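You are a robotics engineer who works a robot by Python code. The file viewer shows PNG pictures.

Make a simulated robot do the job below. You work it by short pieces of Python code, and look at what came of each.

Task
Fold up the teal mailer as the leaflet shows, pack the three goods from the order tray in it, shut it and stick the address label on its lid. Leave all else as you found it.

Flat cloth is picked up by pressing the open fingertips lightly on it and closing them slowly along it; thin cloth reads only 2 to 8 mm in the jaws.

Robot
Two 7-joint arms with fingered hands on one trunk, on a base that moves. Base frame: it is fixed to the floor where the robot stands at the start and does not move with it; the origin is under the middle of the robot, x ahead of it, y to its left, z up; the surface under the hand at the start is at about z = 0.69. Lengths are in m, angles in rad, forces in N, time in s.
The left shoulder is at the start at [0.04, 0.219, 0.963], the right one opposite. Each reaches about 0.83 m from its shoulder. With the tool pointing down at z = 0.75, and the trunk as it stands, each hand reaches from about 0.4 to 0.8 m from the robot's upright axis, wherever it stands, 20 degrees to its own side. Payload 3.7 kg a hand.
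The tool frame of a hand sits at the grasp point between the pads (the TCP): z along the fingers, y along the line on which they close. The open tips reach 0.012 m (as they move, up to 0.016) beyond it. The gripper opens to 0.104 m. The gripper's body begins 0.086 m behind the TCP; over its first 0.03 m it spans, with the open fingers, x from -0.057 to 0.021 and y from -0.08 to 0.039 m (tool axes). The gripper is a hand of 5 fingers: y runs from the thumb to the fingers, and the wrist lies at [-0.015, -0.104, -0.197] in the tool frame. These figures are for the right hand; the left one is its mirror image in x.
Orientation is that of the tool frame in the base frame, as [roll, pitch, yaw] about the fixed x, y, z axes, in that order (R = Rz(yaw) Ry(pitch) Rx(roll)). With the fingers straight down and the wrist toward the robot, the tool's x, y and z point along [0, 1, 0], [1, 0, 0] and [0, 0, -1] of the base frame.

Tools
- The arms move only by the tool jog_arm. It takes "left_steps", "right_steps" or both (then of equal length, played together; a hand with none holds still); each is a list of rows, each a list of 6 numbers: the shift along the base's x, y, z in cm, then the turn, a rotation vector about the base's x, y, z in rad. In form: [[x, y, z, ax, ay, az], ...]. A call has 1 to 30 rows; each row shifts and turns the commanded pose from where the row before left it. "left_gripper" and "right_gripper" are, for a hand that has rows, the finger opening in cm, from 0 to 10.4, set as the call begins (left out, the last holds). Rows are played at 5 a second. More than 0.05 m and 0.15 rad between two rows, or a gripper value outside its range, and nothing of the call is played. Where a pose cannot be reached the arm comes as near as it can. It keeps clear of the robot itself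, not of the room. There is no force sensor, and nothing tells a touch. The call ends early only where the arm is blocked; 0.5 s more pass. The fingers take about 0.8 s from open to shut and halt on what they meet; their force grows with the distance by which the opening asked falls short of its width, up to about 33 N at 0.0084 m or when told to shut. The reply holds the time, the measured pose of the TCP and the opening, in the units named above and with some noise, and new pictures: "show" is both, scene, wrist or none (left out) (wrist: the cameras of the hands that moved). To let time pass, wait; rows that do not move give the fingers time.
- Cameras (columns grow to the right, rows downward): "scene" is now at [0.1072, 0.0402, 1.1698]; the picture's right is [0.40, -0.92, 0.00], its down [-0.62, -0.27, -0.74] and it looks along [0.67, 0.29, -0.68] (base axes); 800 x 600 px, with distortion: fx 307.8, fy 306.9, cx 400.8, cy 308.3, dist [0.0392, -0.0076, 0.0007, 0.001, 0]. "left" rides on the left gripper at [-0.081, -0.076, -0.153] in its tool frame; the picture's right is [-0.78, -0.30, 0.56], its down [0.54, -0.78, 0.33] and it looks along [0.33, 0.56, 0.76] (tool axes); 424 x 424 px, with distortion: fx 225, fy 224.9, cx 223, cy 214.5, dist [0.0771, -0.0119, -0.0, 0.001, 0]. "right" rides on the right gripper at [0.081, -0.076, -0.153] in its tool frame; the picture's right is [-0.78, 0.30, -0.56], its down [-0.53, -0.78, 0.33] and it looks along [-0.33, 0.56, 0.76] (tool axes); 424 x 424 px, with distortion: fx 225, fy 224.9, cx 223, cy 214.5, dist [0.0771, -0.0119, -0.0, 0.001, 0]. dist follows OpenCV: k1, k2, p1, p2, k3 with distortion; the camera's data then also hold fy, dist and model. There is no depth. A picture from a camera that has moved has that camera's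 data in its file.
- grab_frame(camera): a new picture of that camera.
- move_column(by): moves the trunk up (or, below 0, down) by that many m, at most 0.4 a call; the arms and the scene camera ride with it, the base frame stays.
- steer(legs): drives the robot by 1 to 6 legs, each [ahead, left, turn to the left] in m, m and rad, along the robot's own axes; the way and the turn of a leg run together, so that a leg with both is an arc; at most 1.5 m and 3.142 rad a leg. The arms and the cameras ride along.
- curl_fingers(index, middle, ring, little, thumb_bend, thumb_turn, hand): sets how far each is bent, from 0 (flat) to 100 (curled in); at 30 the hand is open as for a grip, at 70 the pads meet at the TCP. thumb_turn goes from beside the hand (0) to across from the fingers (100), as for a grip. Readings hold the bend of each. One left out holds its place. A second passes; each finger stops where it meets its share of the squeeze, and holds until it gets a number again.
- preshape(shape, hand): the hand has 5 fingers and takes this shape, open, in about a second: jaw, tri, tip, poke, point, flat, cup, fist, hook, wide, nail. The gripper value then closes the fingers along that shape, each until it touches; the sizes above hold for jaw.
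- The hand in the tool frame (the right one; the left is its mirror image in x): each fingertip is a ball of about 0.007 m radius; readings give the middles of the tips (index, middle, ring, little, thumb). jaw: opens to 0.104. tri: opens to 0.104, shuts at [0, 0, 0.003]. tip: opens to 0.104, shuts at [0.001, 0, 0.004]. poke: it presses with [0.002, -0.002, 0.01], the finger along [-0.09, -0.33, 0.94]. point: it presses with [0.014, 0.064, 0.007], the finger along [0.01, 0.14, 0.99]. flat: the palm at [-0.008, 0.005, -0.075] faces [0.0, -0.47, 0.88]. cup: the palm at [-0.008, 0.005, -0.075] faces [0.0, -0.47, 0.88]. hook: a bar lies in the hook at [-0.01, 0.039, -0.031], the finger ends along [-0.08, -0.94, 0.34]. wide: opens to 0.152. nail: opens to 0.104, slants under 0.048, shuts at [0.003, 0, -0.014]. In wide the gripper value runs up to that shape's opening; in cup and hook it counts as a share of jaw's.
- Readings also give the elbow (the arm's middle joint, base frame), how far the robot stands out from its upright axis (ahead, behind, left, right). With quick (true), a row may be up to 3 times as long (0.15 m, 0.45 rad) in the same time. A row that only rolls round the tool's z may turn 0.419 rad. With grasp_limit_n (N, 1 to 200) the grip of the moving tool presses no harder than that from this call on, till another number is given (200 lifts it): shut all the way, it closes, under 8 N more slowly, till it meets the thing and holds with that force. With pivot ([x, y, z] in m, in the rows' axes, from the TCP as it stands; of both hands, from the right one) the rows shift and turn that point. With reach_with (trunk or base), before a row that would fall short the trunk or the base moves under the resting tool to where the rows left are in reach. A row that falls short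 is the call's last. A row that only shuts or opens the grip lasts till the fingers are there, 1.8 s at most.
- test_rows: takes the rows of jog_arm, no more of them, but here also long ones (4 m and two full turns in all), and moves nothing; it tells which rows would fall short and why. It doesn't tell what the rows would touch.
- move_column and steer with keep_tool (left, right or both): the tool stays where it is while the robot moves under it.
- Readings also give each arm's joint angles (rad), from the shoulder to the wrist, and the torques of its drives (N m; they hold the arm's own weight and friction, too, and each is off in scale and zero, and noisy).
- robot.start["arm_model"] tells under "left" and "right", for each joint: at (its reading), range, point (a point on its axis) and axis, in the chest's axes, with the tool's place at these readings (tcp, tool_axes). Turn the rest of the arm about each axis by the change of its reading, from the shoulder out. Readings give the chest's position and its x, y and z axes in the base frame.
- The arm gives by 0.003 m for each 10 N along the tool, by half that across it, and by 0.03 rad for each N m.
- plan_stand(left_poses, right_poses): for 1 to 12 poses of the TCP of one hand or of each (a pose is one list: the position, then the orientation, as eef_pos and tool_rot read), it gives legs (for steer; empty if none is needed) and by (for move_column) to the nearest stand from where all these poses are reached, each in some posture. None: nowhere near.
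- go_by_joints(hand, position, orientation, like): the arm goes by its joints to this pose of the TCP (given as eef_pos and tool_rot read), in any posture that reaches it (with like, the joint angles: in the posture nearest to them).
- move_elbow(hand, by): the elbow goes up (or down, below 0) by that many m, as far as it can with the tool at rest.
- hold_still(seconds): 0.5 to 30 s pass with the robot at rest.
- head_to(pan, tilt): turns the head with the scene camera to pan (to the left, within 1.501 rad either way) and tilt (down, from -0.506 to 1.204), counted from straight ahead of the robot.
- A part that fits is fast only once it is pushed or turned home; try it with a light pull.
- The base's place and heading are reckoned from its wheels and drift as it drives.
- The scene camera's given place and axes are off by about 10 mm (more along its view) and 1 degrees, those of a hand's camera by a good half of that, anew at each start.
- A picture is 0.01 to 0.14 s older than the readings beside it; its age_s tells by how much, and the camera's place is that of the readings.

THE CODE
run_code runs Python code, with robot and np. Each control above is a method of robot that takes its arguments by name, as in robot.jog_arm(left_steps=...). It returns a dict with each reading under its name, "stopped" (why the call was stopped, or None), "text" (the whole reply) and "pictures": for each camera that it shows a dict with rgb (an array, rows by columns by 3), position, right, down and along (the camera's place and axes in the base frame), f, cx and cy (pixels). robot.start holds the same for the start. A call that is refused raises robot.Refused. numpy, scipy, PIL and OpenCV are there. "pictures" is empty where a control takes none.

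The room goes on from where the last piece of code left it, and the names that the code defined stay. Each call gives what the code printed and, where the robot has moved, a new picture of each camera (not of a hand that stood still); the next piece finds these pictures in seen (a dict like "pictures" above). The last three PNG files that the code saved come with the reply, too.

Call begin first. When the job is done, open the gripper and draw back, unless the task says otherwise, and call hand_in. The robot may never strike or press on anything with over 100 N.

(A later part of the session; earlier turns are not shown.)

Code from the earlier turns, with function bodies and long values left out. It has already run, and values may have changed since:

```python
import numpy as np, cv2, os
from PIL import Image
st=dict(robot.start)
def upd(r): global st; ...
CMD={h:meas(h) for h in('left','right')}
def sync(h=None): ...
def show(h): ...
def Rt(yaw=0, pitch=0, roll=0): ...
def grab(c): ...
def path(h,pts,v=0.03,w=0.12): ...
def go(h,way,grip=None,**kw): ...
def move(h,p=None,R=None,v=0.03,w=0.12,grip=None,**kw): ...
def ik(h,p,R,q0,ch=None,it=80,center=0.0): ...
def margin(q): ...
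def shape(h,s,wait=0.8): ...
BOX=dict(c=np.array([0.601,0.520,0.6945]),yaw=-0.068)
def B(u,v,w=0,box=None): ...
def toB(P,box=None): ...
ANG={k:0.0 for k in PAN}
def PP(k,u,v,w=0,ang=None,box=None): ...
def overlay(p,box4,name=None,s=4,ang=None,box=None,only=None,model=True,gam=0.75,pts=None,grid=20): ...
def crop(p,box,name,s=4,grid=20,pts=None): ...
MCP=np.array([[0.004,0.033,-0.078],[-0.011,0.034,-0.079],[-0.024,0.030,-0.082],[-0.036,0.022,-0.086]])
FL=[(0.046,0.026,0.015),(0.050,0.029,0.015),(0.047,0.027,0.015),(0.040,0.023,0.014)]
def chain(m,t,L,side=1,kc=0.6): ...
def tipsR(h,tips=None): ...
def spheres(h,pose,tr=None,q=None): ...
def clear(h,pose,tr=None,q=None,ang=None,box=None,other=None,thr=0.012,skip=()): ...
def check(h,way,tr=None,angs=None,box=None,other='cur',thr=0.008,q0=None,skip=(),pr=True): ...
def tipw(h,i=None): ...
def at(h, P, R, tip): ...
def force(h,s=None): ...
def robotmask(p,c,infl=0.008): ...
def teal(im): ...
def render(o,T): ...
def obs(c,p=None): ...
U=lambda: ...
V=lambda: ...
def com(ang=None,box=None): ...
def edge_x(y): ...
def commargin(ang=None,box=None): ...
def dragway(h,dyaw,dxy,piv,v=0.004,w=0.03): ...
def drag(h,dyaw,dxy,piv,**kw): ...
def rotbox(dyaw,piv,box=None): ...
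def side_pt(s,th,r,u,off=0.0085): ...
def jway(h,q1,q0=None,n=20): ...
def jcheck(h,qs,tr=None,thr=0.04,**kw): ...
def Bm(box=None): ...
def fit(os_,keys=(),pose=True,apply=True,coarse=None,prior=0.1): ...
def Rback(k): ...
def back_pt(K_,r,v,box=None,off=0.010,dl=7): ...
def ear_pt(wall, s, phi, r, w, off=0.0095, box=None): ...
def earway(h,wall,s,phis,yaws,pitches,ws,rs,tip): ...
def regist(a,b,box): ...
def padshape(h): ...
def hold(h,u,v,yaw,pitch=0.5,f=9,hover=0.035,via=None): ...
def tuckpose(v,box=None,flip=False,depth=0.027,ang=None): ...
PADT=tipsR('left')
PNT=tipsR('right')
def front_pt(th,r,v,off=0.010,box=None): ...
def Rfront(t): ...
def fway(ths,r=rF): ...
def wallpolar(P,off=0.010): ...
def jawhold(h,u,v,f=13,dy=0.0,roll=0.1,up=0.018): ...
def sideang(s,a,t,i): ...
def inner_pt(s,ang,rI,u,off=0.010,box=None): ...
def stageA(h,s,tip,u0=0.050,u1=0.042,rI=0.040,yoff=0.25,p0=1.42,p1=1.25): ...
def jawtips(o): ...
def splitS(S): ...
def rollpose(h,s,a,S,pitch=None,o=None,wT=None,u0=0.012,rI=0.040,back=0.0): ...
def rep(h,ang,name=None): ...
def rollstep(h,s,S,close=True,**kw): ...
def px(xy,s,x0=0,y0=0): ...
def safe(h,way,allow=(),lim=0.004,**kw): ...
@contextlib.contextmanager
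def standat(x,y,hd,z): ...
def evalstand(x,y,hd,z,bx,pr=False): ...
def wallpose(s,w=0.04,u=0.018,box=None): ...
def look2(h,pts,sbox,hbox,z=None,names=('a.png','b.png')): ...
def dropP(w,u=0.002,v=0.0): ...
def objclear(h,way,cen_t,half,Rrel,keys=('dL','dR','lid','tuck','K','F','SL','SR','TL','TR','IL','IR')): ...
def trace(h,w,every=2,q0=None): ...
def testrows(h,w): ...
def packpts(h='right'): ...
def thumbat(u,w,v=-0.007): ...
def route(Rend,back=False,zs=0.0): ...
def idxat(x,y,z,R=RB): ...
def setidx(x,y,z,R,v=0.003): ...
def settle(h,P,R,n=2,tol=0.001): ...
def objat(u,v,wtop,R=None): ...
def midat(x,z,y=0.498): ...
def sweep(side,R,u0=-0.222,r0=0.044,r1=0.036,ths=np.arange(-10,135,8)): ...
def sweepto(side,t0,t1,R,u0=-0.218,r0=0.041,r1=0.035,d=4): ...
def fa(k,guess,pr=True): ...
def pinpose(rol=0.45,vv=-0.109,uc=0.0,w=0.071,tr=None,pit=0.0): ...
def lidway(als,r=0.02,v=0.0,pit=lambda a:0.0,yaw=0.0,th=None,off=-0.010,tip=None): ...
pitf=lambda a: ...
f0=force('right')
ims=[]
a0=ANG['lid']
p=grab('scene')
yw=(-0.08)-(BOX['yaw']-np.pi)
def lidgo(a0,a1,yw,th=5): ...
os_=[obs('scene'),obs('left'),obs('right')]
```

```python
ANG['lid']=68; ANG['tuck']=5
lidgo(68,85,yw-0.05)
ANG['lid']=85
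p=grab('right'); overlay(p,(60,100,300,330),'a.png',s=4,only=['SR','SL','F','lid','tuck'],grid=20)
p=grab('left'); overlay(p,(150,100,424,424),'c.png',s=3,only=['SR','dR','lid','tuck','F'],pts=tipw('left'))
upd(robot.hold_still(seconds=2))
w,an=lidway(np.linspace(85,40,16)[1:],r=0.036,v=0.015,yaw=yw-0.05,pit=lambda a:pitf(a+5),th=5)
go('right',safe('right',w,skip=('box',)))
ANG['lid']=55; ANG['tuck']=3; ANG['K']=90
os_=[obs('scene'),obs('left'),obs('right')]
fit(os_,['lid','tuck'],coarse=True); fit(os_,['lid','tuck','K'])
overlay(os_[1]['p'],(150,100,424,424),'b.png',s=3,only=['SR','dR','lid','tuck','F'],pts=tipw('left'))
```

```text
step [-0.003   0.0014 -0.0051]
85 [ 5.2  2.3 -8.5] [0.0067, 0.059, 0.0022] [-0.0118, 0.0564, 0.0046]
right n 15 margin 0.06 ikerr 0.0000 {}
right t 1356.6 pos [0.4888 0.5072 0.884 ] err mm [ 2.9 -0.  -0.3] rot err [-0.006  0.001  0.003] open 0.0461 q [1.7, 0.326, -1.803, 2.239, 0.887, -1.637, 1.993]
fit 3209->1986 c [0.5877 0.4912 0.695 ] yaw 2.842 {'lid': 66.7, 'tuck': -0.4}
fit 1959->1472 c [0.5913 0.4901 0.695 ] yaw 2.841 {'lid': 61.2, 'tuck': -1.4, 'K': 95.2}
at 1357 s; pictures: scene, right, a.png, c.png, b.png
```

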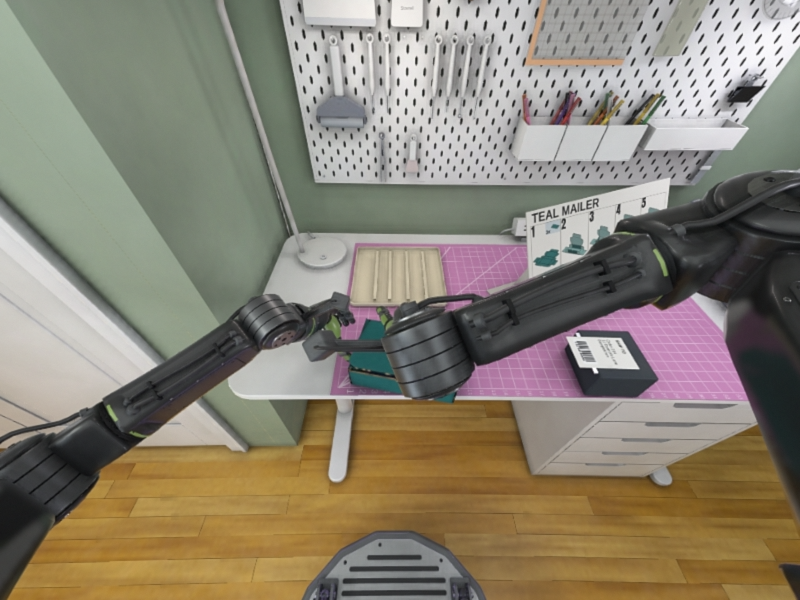

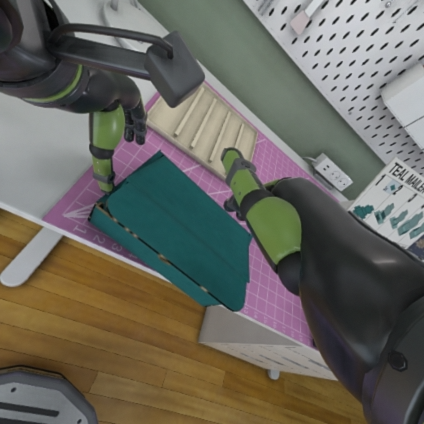

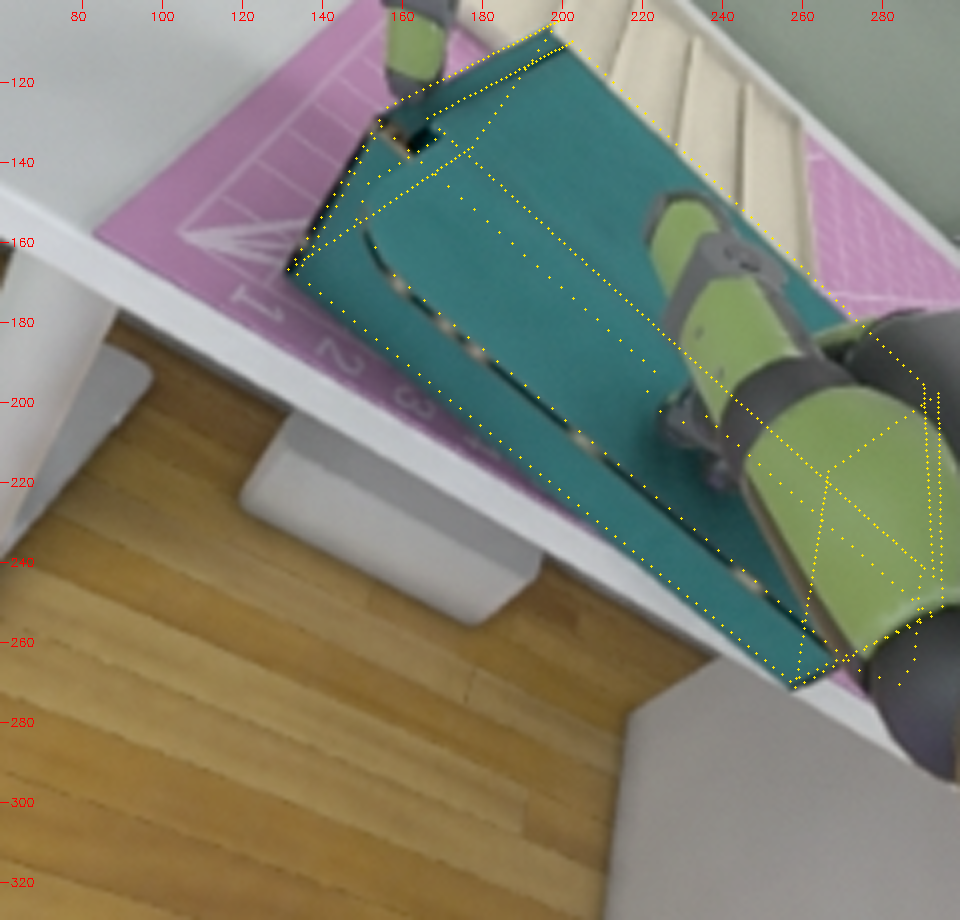

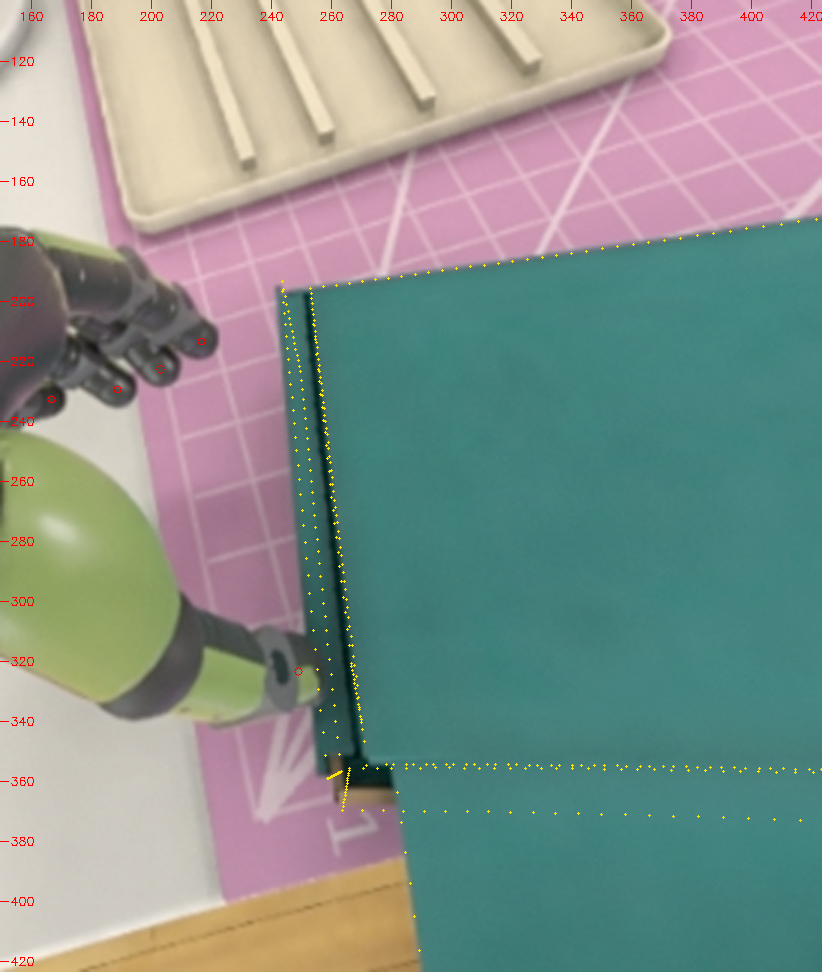

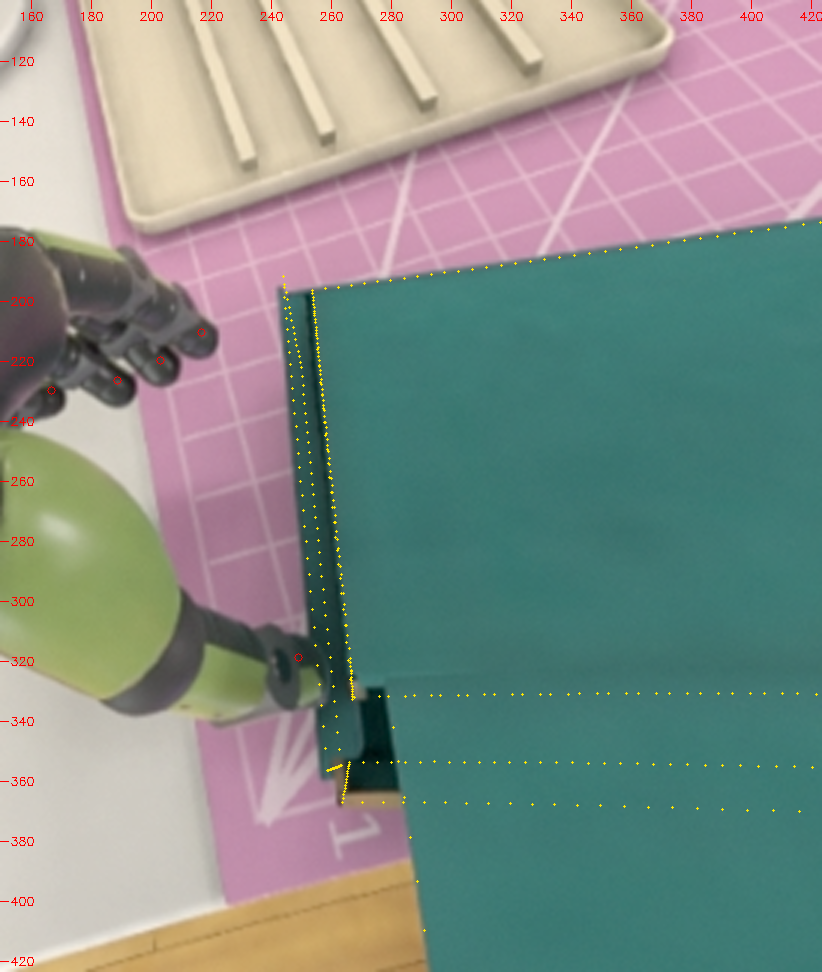

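```python
ANG['K']=94; ANG['lid']=62.4; ANG['tuck']=-1
def frontpose(v,w,box=None,pit=0.7,yaw=0.1,gap=0.0):
    b=box or BOX
    return at('right',B(0.0672+0.003+0.007+w*0.08+gap,v,w,b),Rt(b['yaw']-np.pi+yaw,pit),PADT[1])
piv=tipw('left',4)
b1=rotbox(0.20,piv)
A0=frontpose(0.065,0.028,gap=0.012,yaw=0.3,pit=0.65); 
mid1=(A0[0]+U()*0.05+[0,0,0.05],A0[1]); 
mid0=(np.array([0.46,0.44,0.87]),Rt(0.1,0.35))
wr=path('right',[mid0,mid1,A0],v=0.015,w=0.07)
res,q=check('right',wr,thr=0.025); trace('right',wr,3)
testrows('right',wr)
print(b1)
```

```text
right n 22 margin 0.02 ikerr 0.0428 {'ringT~tuck': (-7, 11), 'midT~tuck': (-7, 11), 'idxT~tuck': (-5, 11), 'mid~tuck': (-3, 12), 'idx~tuck': (-1, 11), 'ring~tuck': (-1, 11), 'ringT~F': (9, 21), 'litT~tuck': (12, 12), 'midT~F': (12, 21), 'mid~F': (15, 21), 'litT~F': (16, 21), 'litT~eFL': (16, 21), 'ring~F': (17, 21), 'idxT~F': (19, 21), 'litT~SL': (20, 21), 'lit~tuck': (20, 12), 'ringT~eFL': (20, 21), 'ringT~IL': (23, 21), 'ringT~SL': (24, 21), 'ring~eFL': (24, 21), 'idx~F': (24, 21), 'litT~IL': (25, 21)}
0 [0.482 0.496 0.882] [ 1.7   0.36 -1.84  2.31  0.8  -1.64  2.01] m0.20 e0.000
3 [0.469 0.462 0.875] [ 1.63  0.52 -1.94  2.49  0.47 -1.65  1.95] m0.02 e0.000
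6 [0.453 0.444 0.858] [ 1.4   0.66 -1.96  2.49  0.08 -1.69  1.8 ] m0.02 e0.042
9 [0.434 0.455 0.823] [ 1.03  0.63 -1.9   2.49 -0.3  -1.8   1.66] m0.02 e0.017
12 [0.414 0.466 0.787] [ 0.62  0.62 -1.76  2.43 -0.69 -1.73  1.5 ] m0.09 e0.000
15 [0.394 0.477 0.752] [ 0.28  0.6  -1.61  2.28 -1.01 -1.56  1.47] m0.24 e0.000
18 [0.406 0.475 0.72 ] [ 0.13  0.59 -1.45  2.14 -1.09 -1.39  1.52] m0.37 e0.000
21 [0.435 0.466 0.69 ] [ 0.1   0.57 -1.33  2.02 -1.09 -1.24  1.57] m0.50 e0.000
right hand would fall short: row 5, 6, 8 (row 5: joint 4 at its end (1 is at the shoulder); short by 0.006 m and 0.035 rad; another posture of the arm reaches the last pose; with reach_with the robot looks for a place from which the rows are in reach)
{'c': array([0.6149, 0.4947, 0.695 ]), 'yaw': np.float64(3.040704567539999)}
at 1357 s; pictures: scene
```

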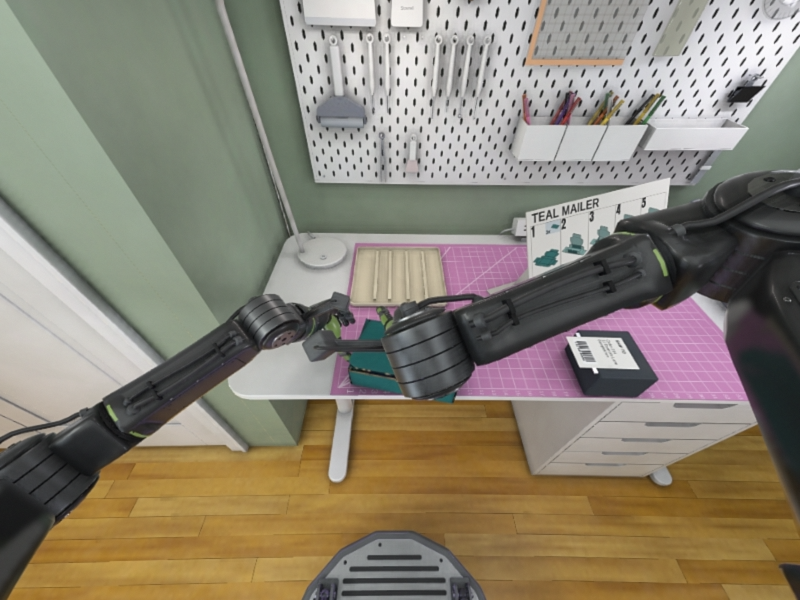

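```python
move('left',CMD['left'][0]+[0,0,0.016],v=0.004,pr=False)
wl=path('left',[(CMD['left'][0]+[0.0,0.04,0.03],CMD['left'][1]),(np.array([0.64,0.68,0.87]),Rt(-0.3,0,-0.2))],v=0.015,w=0.08)
go('left',safe('left',wl,thr=0.02))
wr=path('right',[(np.array([0.54,0.46,0.91]),Rt(0.1,0.2)),(np.array([0.56,0.36,0.92]),Rt(0.35,0.25))],v=0.015,w=0.07)
go('right',safe('right',wr,thr=0.02))
os_=[obs('scene'),obs('left'),obs('right')]
fit(os_,['lid','tuck'])
upd(robot.steer(legs=[[-0.06,0,0]])); sync()
print({k:st[k] for k in st if 'base' in k or 'chest' in k})
os_=[obs('scene'),obs('left'),obs('right')]
fit(os_,['lid','tuck'],coarse=True)
overlay(os_[0]['p'],(320,260,480,400),'b.png',s=6,grid=20)
show('left');show('right')
```

```text
left n 9 margin 0.60 ikerr 0.0000 {'thbT~dR': (14, 0), 'thbT~SR': (16, 0), 'thbT~TR': (16, 0), 'thbT~eFR': (20, 0)}
left t 1360.1 pos [0.643  0.6784 0.8684] err mm [ 3.  -1.6 -1.6] rot err [-0.001  0.007  0.003] open 0.0824 q [0.916, 0.791, -0.834, 1.845, 0.958, -1.267, 0.681]
right n 13 margin 0.23 ikerr 0.0000 {}
right t 1363.9 pos [0.5626 0.361  0.92  ] err mm [2.6 1.  0. ] rot err [0.001 0.003 0.002] open 0.0461 q [1.824, 1.052, -1.943, 2.218, 0.791, -0.785, 1.103]
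fit 3208->3193 c [0.5916 0.4896 0.695 ] yaw 2.835 {'lid': 62.6, 'tuck': -4.6}
{'chest position': [0.0434, 0.5638, 1.1042], 'chest axes': [[0.9958, -0.0913, -0.0012], [0.0913, 0.9958, 0.0001], [0.0012, -0.0002, 1.0]]}
fit 2655->2793 c [0.591  0.4893 0.695 ] yaw 2.847 {'lid': 62.5, 'tuck': -5.2}
left t 1365.5 pos [0.5849 0.6832 0.8674] err mm [0. 0. 0.] rot err [0. 0. 0.] open 0.0824 q [0.92, 0.796, -0.848, 1.845, 0.956, -1.255, 0.689]
right t 1365.5 pos [0.5051 0.3658 0.9206] err mm [0. 0. 0.] rot err [0. 0. 0.] open 0.0461 q [1.824, 1.052, -1.943, 2.217, 0.792, -0.784, 1.103]
at 1365 s; pictures: scene, right, left, b.png
```

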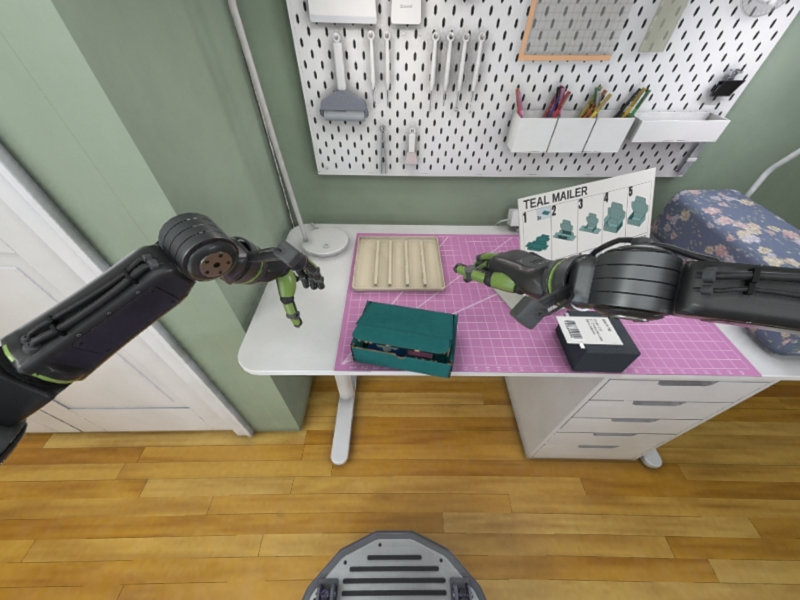

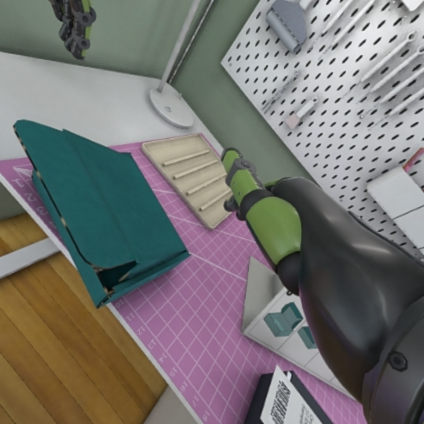

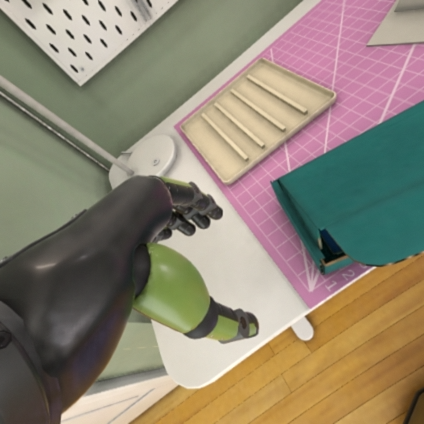

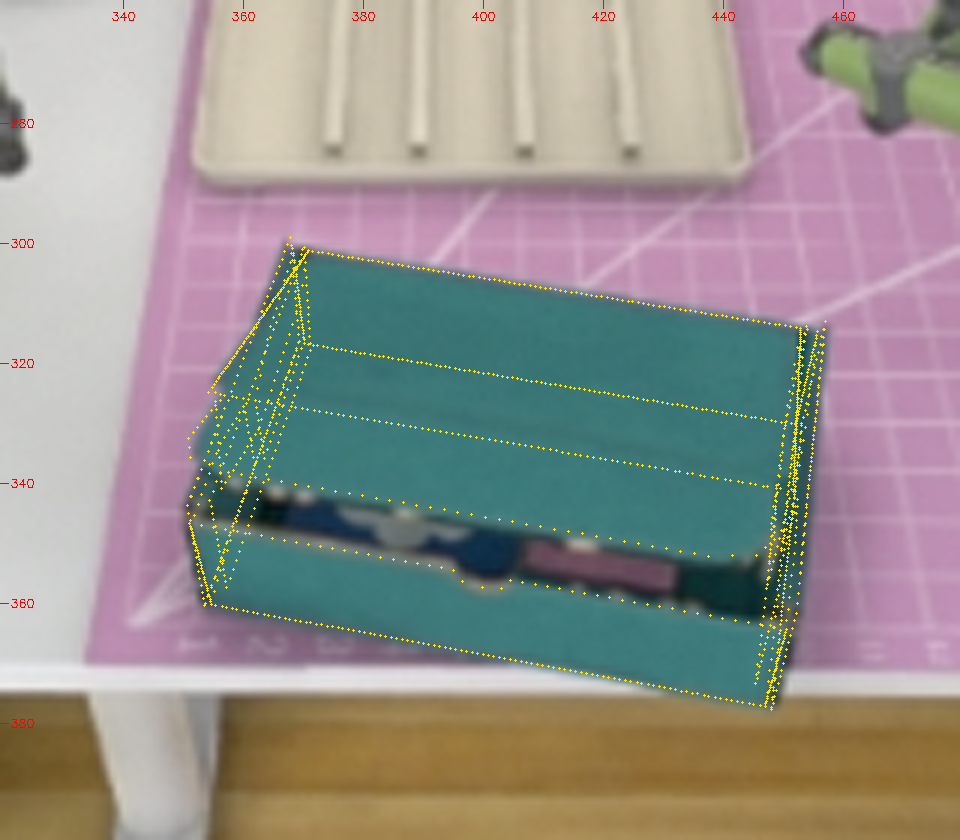

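```python
ANG['tuck']=-2
Rp=Rt(-0.078+0.05,0.65)
P0=B(0.0672+0.003+0.007+0.003+0.012,0.022,0.028)
A0=at('right',P0,Rp,PADT[1])
mid1=at('right',P0+U()*0.055+[0,0,0.03],Rp,PADT[1])
mid0=(np.array([0.41,0.40,0.84]),Rt(0.15,0.55))
wr=path('right',[mid0,mid1,A0],v=0.015,w=0.07)
res,q=check('right',wr,thr=0.025); trace('right',wr,3)
testrows('right',wr)
```

```text
right n 26 margin 0.02 ikerr 0.0249 {'midT~tuck': (2, 12), 'idxT~tuck': (4, 11), 'mid~tuck': (6, 13), 'ringT~tuck': (9, 13), 'ringT~F': (11, 25), 'idx~tuck': (12, 12), 'midT~F': (13, 25), 'ring~tuck': (14, 13), 'mid~F': (16, 25), 'litT~F': (18, 25), 'ring~F': (19, 25), 'idxT~F': (19, 25), 'litT~tuck': (24, 14), 'idx~F': (25, 25)}
0 [0.495 0.37  0.912] [ 1.72  1.07 -1.86  2.27  0.67 -0.85  1.18] m0.24 e0.000
3 [0.463 0.381 0.885] [ 1.4   1.1  -1.72  2.43  0.28 -1.02  1.37] m0.08 e0.000
6 [0.431 0.392 0.858] [ 1.09  1.07 -1.66  2.49 -0.12 -1.2   1.5 ] m0.02 e0.015
9 [0.409 0.41  0.83 ] [ 0.79  0.96 -1.61  2.49 -0.44 -1.35  1.52] m0.02 e0.011
12 [0.405 0.441 0.8  ] [ 0.59  0.79 -1.53  2.41 -0.6  -1.42  1.46] m0.10 e0.000
15 [0.401 0.472 0.77 ] [ 0.4   0.64 -1.45  2.28 -0.76 -1.43  1.41] m0.23 e0.000
18 [0.397 0.503 0.74 ] [ 0.24  0.49 -1.38  2.12 -0.92 -1.38  1.39] m0.39 e0.000
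21 [0.405 0.52  0.714] [ 0.15  0.39 -1.3   1.98 -1.02 -1.3   1.42] m0.54 e0.000
24 [0.437 0.51  0.696] [ 0.15  0.37 -1.21  1.88 -1.   -1.18  1.44] m0.63 e0.000
25 [0.447 0.507 0.69 ] [ 0.15  0.37 -1.18  1.84 -0.99 -1.14  1.45] m0.67 e0.000
right hand would fall short: row 7, 8, 9 (row 7: joint 4 at its end (1 is at the shoulder); short by 0.004 m and 0.0 rad; another posture of the arm reaches the last pose; with reach_with the robot looks for a place from which the rows are in reach)
at 1365 s; pictures: scene
```

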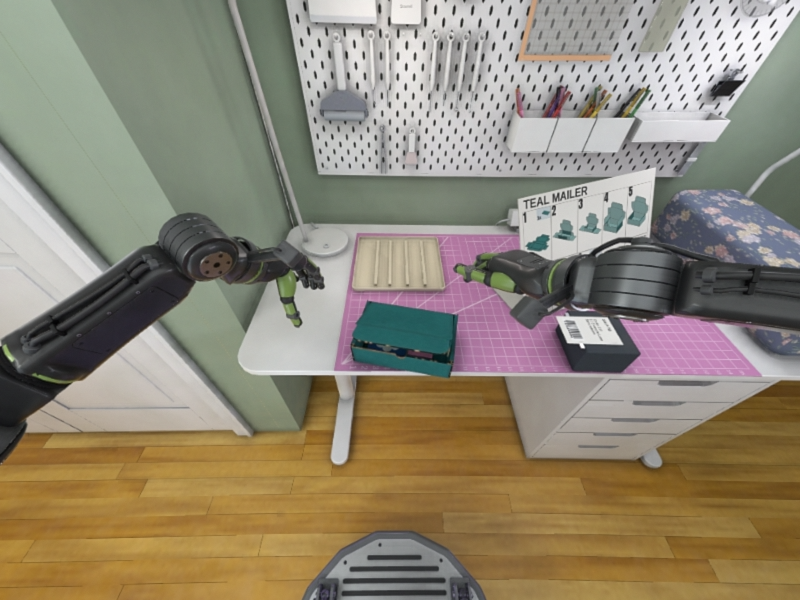

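```python
m0=(np.array([0.47,0.31,0.79]),Rt(0.25,0.45))
m1=(np.array([0.41,0.33,0.725]),Rt(0.1,0.62))
m2=at('right',P0+U()*0.025+[0,0,0.004],Rp,PADT[1])
wr=path('right',[m0,m1,m2,A0],v=0.015,w=0.07)
res,q=check('right',wr,thr=0.03); trace('right',wr,3)
testrows('right',wr)
```

```text
right n 32 margin 0.25 ikerr 0.0000 {'ringT~F': (11, 31), 'midT~F': (13, 31), 'mid~F': (16, 31), 'midT~eFL': (16, 22), 'ringT~eFL': (17, 24), 'litT~F': (18, 31), 'ring~F': (19, 31), 'idxT~eFL': (19, 21), 'idxT~F': (19, 21), 'mid~eFL': (19, 22), 'midT~SL': (19, 22), 'ringT~SL': (21, 23), 'idxT~SL': (23, 21), 'mid~SL': (23, 22), 'idx~F': (25, 31), 'ring~eFL': (25, 24), 'idx~eFL': (25, 21), 'midT~IL': (26, 23), 'midT~TL': (27, 22), 'ringT~IL': (27, 24), 'mid~TL': (27, 22), 'lit~F': (28, 31), 'ringT~TL': (28, 23), 'litT~eFL': (28, 25), 'midT~base': (29, 31), 'idxT~TL': (29, 21), 'ringT~base': (29, 31), 'idxT~IL': (29, 21), 'mid~IL': (29, 23), 'ring~SL': (30, 23), 'midT~desk': (30, 31), 'idx~SL': (30, 21)}
0 [0.502 0.36  0.908] [ 1.72  1.08 -1.88  2.23  0.71 -0.8   1.11] m0.28 e0.000
3 [0.491 0.343 0.868] [ 1.43  1.17 -1.73  2.26  0.44 -0.77  1.18] m0.25 e0.000
6 [0.481 0.327 0.829] [ 1.15  1.23 -1.62  2.25  0.14 -0.71  1.31] m0.26 e0.000
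9 [0.47 0.31 0.79] [ 0.87  1.25 -1.51  2.2  -0.2  -0.66  1.51] m0.31 e0.000
12 [0.444 0.319 0.762] [ 0.61  1.21 -1.42  2.22 -0.54 -0.79  1.69] m0.29 e0.000
15 [0.419 0.327 0.734] [ 0.39  1.14 -1.37  2.19 -0.82 -0.93  1.82] m0.32 e0.000
18 [0.412 0.358 0.72 ] [ 0.28  1.   -1.32  2.16 -0.89 -1.03  1.75] m0.35 e0.000
21 [0.415 0.401 0.713] [ 0.22  0.83 -1.28  2.12 -0.89 -1.1   1.63] m0.39 e0.000
24 [0.418 0.443 0.706] [ 0.17  0.65 -1.25  2.06 -0.93 -1.15  1.53] m0.46 e0.000
27 [0.421 0.486 0.699] [ 0.13  0.48 -1.22  1.97 -0.99 -1.17  1.47] m0.55 e0.000
30 [0.435 0.511 0.692] [ 0.11  0.36 -1.18  1.87 -1.03 -1.15  1.44] m0.64 e0.000
31 [0.447 0.507 0.69 ] [ 0.13  0.36 -1.15  1.84 -1.01 -1.12  1.44] m0.67 e0.000
every row is in reach
at 1365 s; pictures: scene
```

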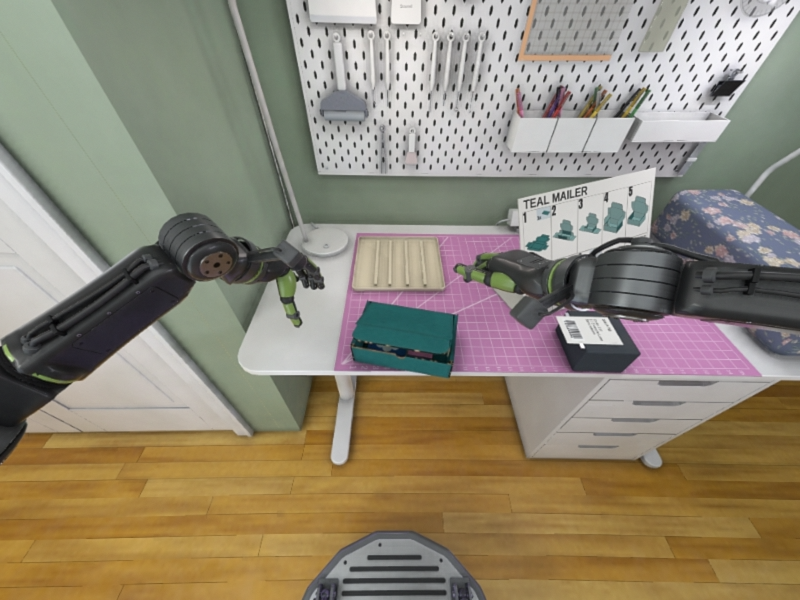

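```python
go('right',wr)
D=np.array([np.cos(-0.078),np.sin(-0.078),0])
move('right',CMD['right'][0]+D*0.043,v=0.004)
BOX['c']=BOX['c']+D*0.025; BOX['yaw']+=0.13
os_=[obs('scene'),obs('left'),obs('right')]
fit(os_,[],coarse=True)
print(np.round(toB(tipw('right'))*1000,1).tolist())
overlay(os_[0]['p'],(320,260,480,400),'b.png',s=6,grid=20,only=['lid','F','tuck'])
```

```text
right t 1373.3 pos [0.4483 0.508  0.6889] err mm [ 1.2  1.  -1.2] rot err [-0.002  0.001  0.001] open 0.0461 q [0.661, 0.412, -1.789, 1.84, -0.719, -1.525, 1.803]
right t 1376.0 pos [0.4875 0.5042 0.6879] err mm [-2.5  0.5 -2.2] rot err [-0.002  0.002  0.001] open 0.0461 q [0.717, 0.4, -1.751, 1.754, -0.656, -1.431, 1.819]
fit 7171->5987 c [0.6232 0.4863 0.695 ] yaw 2.973 {}
[[89.9, -8.4, 26.7], [85.8, 9.1, 25.5], [85.7, 23.7, 31.2], [96.9, 46.6, 41.2], [126.6, -37.9, 64.0]]
at 1376 s; pictures: scene, right, b.png
```

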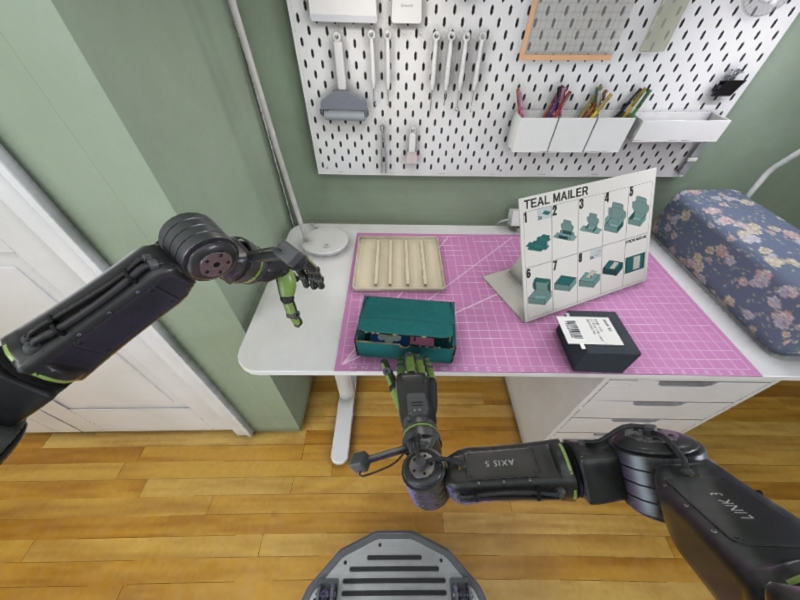

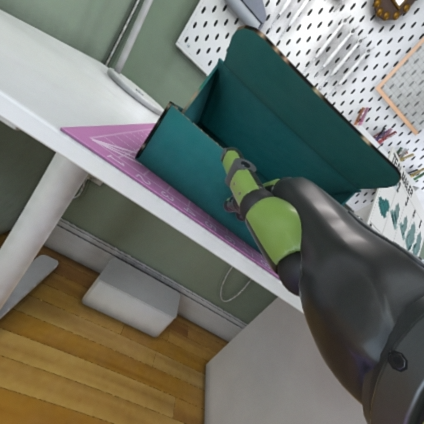

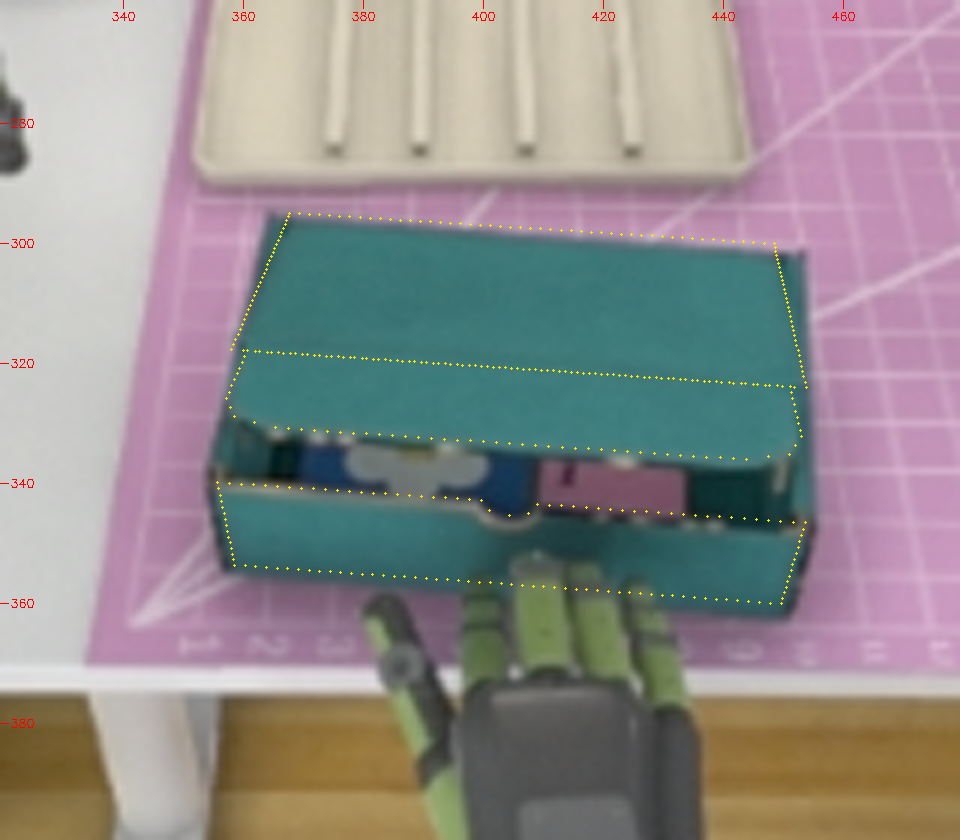

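```python
move('right',CMD['right'][0]-D*0.008,v=0.004,pr=False)
move('right',CMD['right'][0]+V()*0.035,v=0.008,pr=False)
move('right',CMD['right'][0]+D*0.025,v=0.003,pr=False)
move('right',CMD['right'][0]-D*0.07+[0,0,0.0],v=0.01,pr=False)
BOX['c']=BOX['c']+D*0.01; BOX['yaw']+=0.08
os_=[obs('scene'),obs('left'),obs('right')]
fit(os_,['lid','tuck'],coarse=True)
for c in (20,12):
    upd(robot.curl_fingers(index=c,middle=c,ring=c,little=c,hand='right')); upd(robot.hold_still(seconds=0.6))
    print(c,tipsR('right').round(4).tolist())
    print([np.round(chain(MCP[i],tipsR('right')[i],FL[i]),3).tolist() for i in (1,)])
overlay(os_[0]['p'],(320,260,480,400),'b.png',s=6,grid=20,only=['lid','F','tuck'])
```

```text
fit 5590->4952 c [0.6339 0.4851 0.695 ] yaw 3.046 {'lid': 69.7, 'tuck': -24.7}
20 [[0.008, 0.0725, -0.0032], [-0.0114, 0.0765, 0.0017], [-0.0282, 0.0739, -0.0051], [-0.0499, 0.0633, -0.023], [0.041, 0.0559, -0.047]]
[[[-0.011, 0.034, -0.079], [-0.011, 0.067, -0.041], [-0.011, 0.075, -0.013], [-0.011, 0.077, 0.002]]]
12 [[0.0088, 0.081, -0.008], [-0.011, 0.0889, -0.006], [-0.0317, 0.0838, -0.0116], [-0.0515, 0.0664, -0.0256], [0.041, 0.0559, -0.047]]
[[[-0.011, 0.034, -0.079], [-0.011, 0.072, -0.047], [-0.011, 0.085, -0.021], [-0.011, 0.089, -0.006]]]
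at 1385 s; pictures: scene, right, b.png
```

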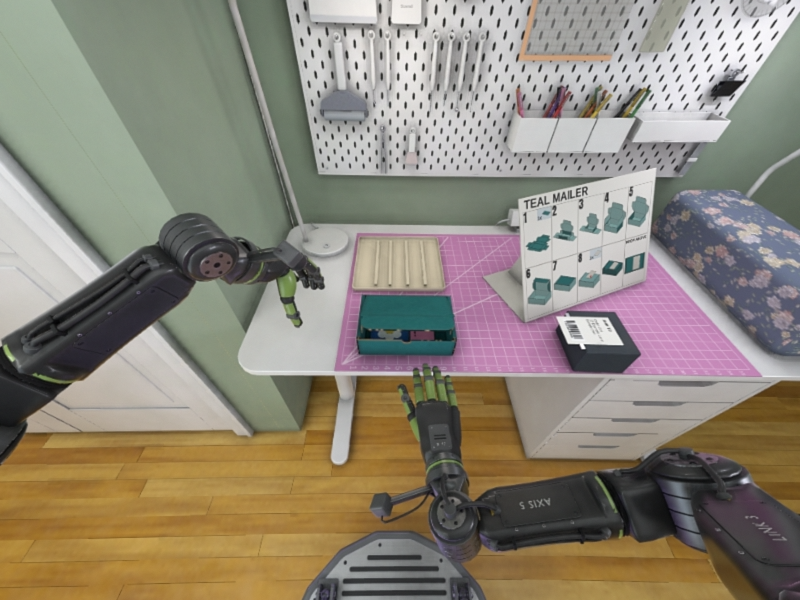

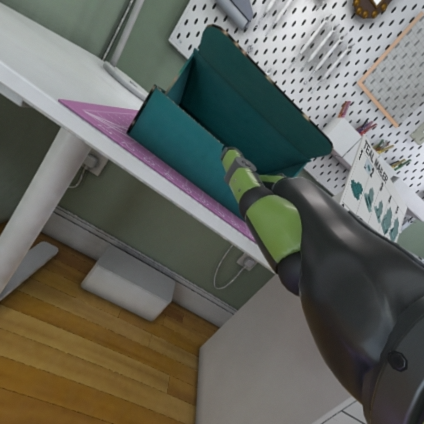

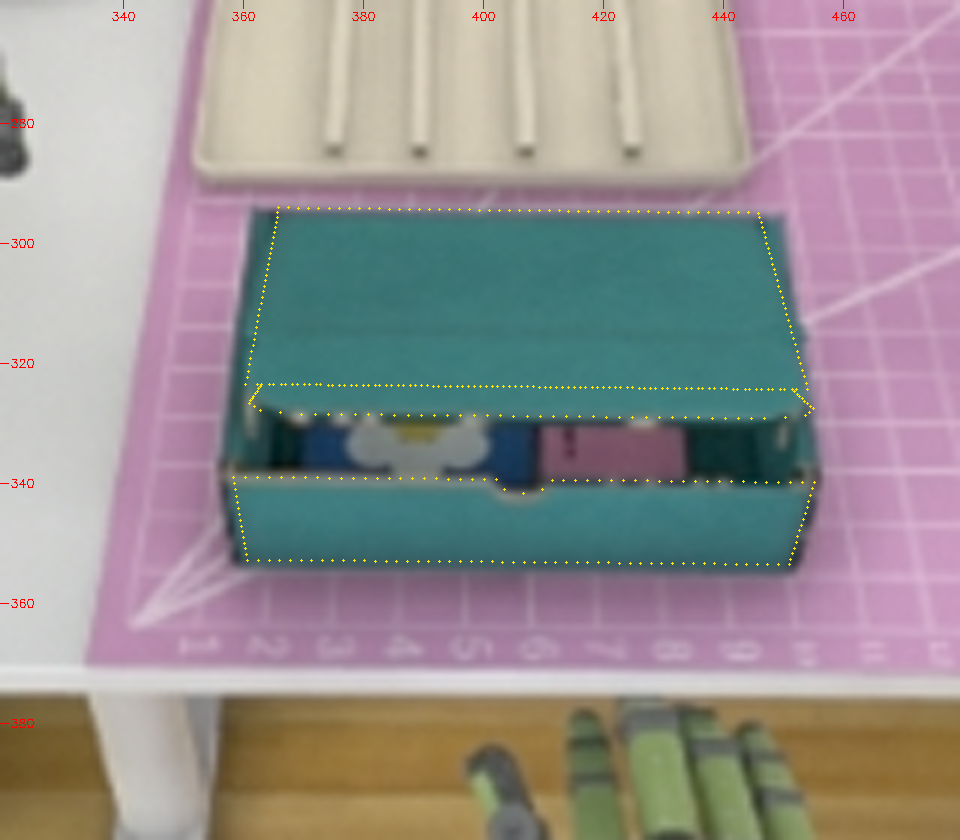

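```python
ANG['lid']=61; ANG['tuck']=0
os_=[obs('scene'),obs('left')]
fit(os_,['lid'])
by=BOX['yaw']-np.pi
def cfgA(phi,th): return {'lid':180-ANG['K']-phi,'tuck':th}
def tpose(phi,th,r,pit,v=0.0,off=-0.010,yaw=0.12,box=None):
    return at('right',PP('tuck',-0.2605-r,v,off,cfgA(phi,th),box),Rt((box or BOX)['yaw']-np.pi+yaw,pit),PNT[0])
cf=[(28,0,0.048,0.55),(15,3,0.048,0.5),(0,8,0.048,0.45),(2,45,0.046,0.55),(5,65,0.045,0.65),(9,79,0.044,0.75),(18,91,0.044,0.75),(26,98,0.044,0.75),(25,106,0.043,0.8),(19,104,0.043,0.8)]
wT=[tpose(*c) for c in cf]; aT=[cfgA(c[0],c[1]) for c in cf]
for w in wT: print(np.round(toB(w[0]+w[1]@PNT[0])*1000,1),end=' ')
print()
PADL=PADT.copy(); PADL[3]=[-0.0515,0.0664,-0.0256]
q0,e=ik('right',*wT[0],np.array(st['right_joint angles']),it=80,center=0.1)
for pit,yw_,rol in ((-0.2,0,0),(-0.35,0,0),(-0.35,-0.15,0),(-0.3,-0.1,-0.2)):
    Bk=at('left',B(-0.0672-0.003-0.007,0.0,0.052),Rt(by+yw_,pit,rol),PADT[1])
    qB,e=ik('left',*Bk,np.array(st['left_joint angles']),it=80,center=0.1)
    print('--',pit,yw_,rol,np.round(qB,2),round(margin(qB),2),e)
    t=PADL.copy(); t[:,0]*=-1; print(np.round(toB(t@Bk[1].T+Bk[0])*1000).tolist())
    print({k:round(d*1000) for k,d in clear('left',Bk,PADL,qB,cfgA(28,0),None,None,0.02).items()})
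    oB=spheres('left',Bk,PADL,qB)
    check('right',wT,tr=PNT,angs=aT,other=oB,q0=q0,thr=0.015,skip=('dL','dR'))
trace('right',wT,1,q0=q0)
```

```text
fit 4383->4028 c [0.633 0.488 0.695] yaw 3.034 {'lid': 60.3}
[ 89.3  -0.  155.8] [107.2   0.  116.9] [115.7  -0.   66.9] [107.1   0.   44.1] [97.4 -0.  41. ] [89.6  0.  46. ] [82.8  0.  64.5] [76.8  0.  81.7] [71.2  0.  77.5] [73.4  0.  63.8] 
-- -0.2 0 0 [ 1.2  -0.05 -1.26  0.8   0.75 -1.23  0.85] 0.35 4.728921307788849e-16
[[-76.0, 16.0, 53.0], [-77.0, 0.0, 52.0], [-78.0, -17.0, 56.0], [-90.0, -41.0, 79.0], [-84.0, 50.0, 103.0]]
{'idx~K': 8, 'idxT~K': 4, 'mid~K': 14, 'midT~K': 5, 'ring~K': 11, 'ringT~K': 6, 'idx~lid': 8, 'idxT~lid': 7, 'mid~lid': 14, 'midT~lid': 10, 'ring~lid': 11, 'ringT~lid': 8}
right n 10 margin 0.34 ikerr 0.0000 {'idxT~F': (1, 9), 'idxT~tuck': (1, 5), 'idx~F': (8, 9), 'idx~tuck': (9, 0)}
-- -0.35 0 0 [ 1.29 -0.22 -1.21  0.39  0.91 -1.23  0.61] 0.18 9.594729729584767e-12
[[-76.0, 17.0, 53.0], [-77.0, 0.0, 52.0], [-78.0, -17.0, 56.0], [-94.0, -41.0, 77.0], [-92.0, 50.0, 101.0]]
{'idx~K': 10, 'idxT~K': 4, 'mid~K': 15, 'midT~K': 5, 'ring~K': 13, 'ringT~K': 7, 'idx~lid': 10, 'idxT~lid': 8, 'mid~lid': 16, 'midT~lid': 10, 'ring~lid': 13, 'ringT~lid': 9}
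right n 10 margin 0.34 ikerr 0.0000 {'idxT~F': (1, 9), 'idxT~tuck': (1, 5), 'idx~F': (8, 9), 'idx~tuck': (9, 0)}
-- -0.35 -0.15 0 [ 1.28 -0.17 -1.22  0.46  0.96 -1.22  0.46] 0.23 1.919949204720583e-13
[[-73.0, 16.0, 53.0], [-77.0, 0.0, 52.0], [-81.0, -16.0, 56.0], [-100.0, -38.0, 77.0], [-84.0, 52.0, 101.0]]
{'idx~K': 8, 'idxT~K': 1, 'mid~K': 15, 'midT~K': 5, 'ring~K': 15, 'ringT~K': 9, 'idx~lid': 8, 'idxT~lid': 5, 'mid~lid': 15, 'midT~lid': 10, 'ring~lid': 15, 'ringT~lid': 11}
right n 10 margin 0.34 ikerr 0.0000 {'idxT~F': (1, 9), 'idxT~tuck': (1, 5), 'idx~F': (8, 9), 'idx~tuck': (9, 0)}
-- -0.3 -0.1 -0.2 [ 1.2   0.   -1.17  0.74  0.98 -1.16  0.65] 0.4 2.9883463680683287e-16
[[-75.0, 16.0, 56.0], [-77.0, 0.0, 52.0], [-79.0, -17.0, 53.0], [-95.0, -44.0, 70.0], [-88.0, 41.0, 110.0]]
{'idx~K': 10, 'idxT~K': 3, 'mid~K': 15, 'midT~K': 5, 'ring~K': 12, 'ringT~K': 7, 'idx~lid': 10, 'idxT~lid': 6, 'mid~lid': 15, 'midT~lid': 10, 'ring~lid': 12, 'ringT~lid': 10}
right n 10 margin 0.34 ikerr 0.0000 {'idxT~F': (1, 9), 'idxT~tuck': (1, 5), 'idx~F': (8, 9), 'idx~tuck': (9, 0)}
0 [0.491 0.483 0.818] [ 0.57  0.49 -1.22  2.17 -0.4  -1.42  1.21] m0.34 e0.000
1 [0.471 0.485 0.781] [ 0.49  0.5  -1.24  2.15 -0.44 -1.39  1.24] m0.36 e0.000
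2 [0.461 0.486 0.734] [ 0.42  0.49 -1.25  2.06 -0.48 -1.32  1.28] m0.46 e0.000
3 [0.473 0.485 0.706] [ 0.36  0.48 -1.26  1.92 -0.68 -1.19  1.41] m0.59 e0.000
4 [0.486 0.484 0.697] [ 0.33  0.46 -1.25  1.83 -0.85 -1.11  1.52] m0.69 e0.000
5 [0.498 0.483 0.698] [ 0.31  0.44 -1.24  1.75 -1.01 -1.06  1.63] m0.77 e0.000
6 [0.505 0.482 0.716] [ 0.32  0.45 -1.21  1.8  -0.96 -1.06  1.56] m0.72 e0.000
7 [0.511 0.482 0.733] [ 0.33  0.45 -1.18  1.84 -0.91 -1.06  1.5 ] m0.67 e0.000
8 [0.519 0.481 0.727] [ 0.31  0.43 -1.17  1.77 -1.01 -1.02  1.57] m0.74 e0.000
9 [0.516 0.481 0.713] [ 0.29  0.42 -1.17  1.73 -1.06 -1.    1.61] m0.78 e0.000
at 1385 s; pictures: none, as the robot has not moved
```

```python
shape('right','point')
move('left',CMD['left'][0]+[0,0,0.02],pr=False)
padshape('left'); upd(robot.curl_fingers(little=12,hand='left')); upd(robot.hold_still(seconds=0.6))
trL=tipsR('left'); print(trL.round(4).tolist())
RB=Rt(by+0.03,-0.1,0)
Bk=at('left',B(-0.0755,0.0,0.052),RB,trL[1])
wl=path('left',[(Bk[0]-U()*0.015+[0,0.06,0.11],Rt(by-0.1,-0.05,0)),(Bk[0]-U()*0.012+[0,0,0.04],RB),(Bk[0]-U()*0.008,RB)],v=0.012,w=0.08)
safe('left',wl,thr=0.02); trace('left',wl,4)
go('left',wl)
settle('left',Bk[0]-U()*0.002,RB)
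print(np.round(toB(tipw('left'))*1000,1).tolist())
os_=[obs('scene'),obs('left')]
fit(os_,['lid'])
print(np.round(toB(tipw('left'))*1000,1).tolist())
overlay(os_[1]['p'],(0,0,424,424),'a.png',s=2.3,only=['SL','lid','tuck','F','K'],pts=tipw('left'))
```

```text
[[0.0059, 0.0568, 0.003], [-0.0105, 0.059, 0.0043], [-0.0284, 0.0602, 0.0004], [-0.0513, 0.0665, -0.0267], [0.0401, 0.0573, -0.0476]]
left n 27 margin 0.39 ikerr 0.0000 {'idxT~K': (10, 26), 'midT~K': (11, 26), 'idxT~lid': (12, 25), 'ringT~K': (13, 26), 'midT~lid': (13, 25), 'ringT~lid': (13, 26), 'idx~K': (14, 26), 'idx~lid': (14, 26), 'ring~K': (14, 26), 'ring~lid': (14, 26), 'mid~K': (18, 26), 'mid~lid': (18, 26)}
0 [0.59  0.673 0.886] [ 0.98  0.76 -0.87  1.82  0.96 -1.3   0.7 ] m0.69 e0.000
4 [0.611 0.633 0.881] [ 1.1   0.63 -1.    1.71  0.89 -1.33  0.78] m0.68 e0.000
8 [0.632 0.593 0.875] [ 1.19  0.49 -1.12  1.56  0.84 -1.33  0.83] m0.67 e0.000
12 [0.653 0.552 0.87 ] [ 1.28  0.33 -1.22  1.37  0.81 -1.33  0.85] m0.68 e0.000
16 [0.663 0.517 0.85 ] [ 1.3   0.19 -1.29  1.19  0.79 -1.3   0.9 ] m0.59 e0.000
20 [0.662 0.488 0.815] [ 1.28  0.07 -1.34  1.03  0.76 -1.26  0.97] m0.47 e0.000
24 [0.659 0.473 0.777] [ 1.24 -0.01 -1.37  0.91  0.73 -1.2   1.01] m0.39 e0.000
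26 [0.657 0.473 0.757] [ 1.21 -0.02 -1.38  0.89  0.71 -1.16  1.02] m0.39 e0.000
left t 1399.4 pos [0.6567 0.4726 0.7565] err mm [-0.4 -0.5 -0.7] rot err [-0.    -0.002 -0.001] open 0.0465 q [1.166, -0.021, -1.297, 0.904, 0.632, -1.197, 0.988]
[[-76.1, 15.7, 54.1], [-77.5, -0.8, 52.7], [-78.6, -18.7, 56.4], [-88.1, -41.6, 82.5], [-82.4, 49.7, 104.5]]
fit 3370->2901 c [0.6322 0.4867 0.695 ] yaw 3.040 {'lid': 61.4}
[[-76.7, 14.8, 54.1], [-78.2, -1.7, 52.7], [-79.3, -19.7, 56.4], [-89.0, -42.5, 82.5], [-82.8, 48.8, 104.5]]
at 1402 s; pictures: scene, right, left, a.png
```

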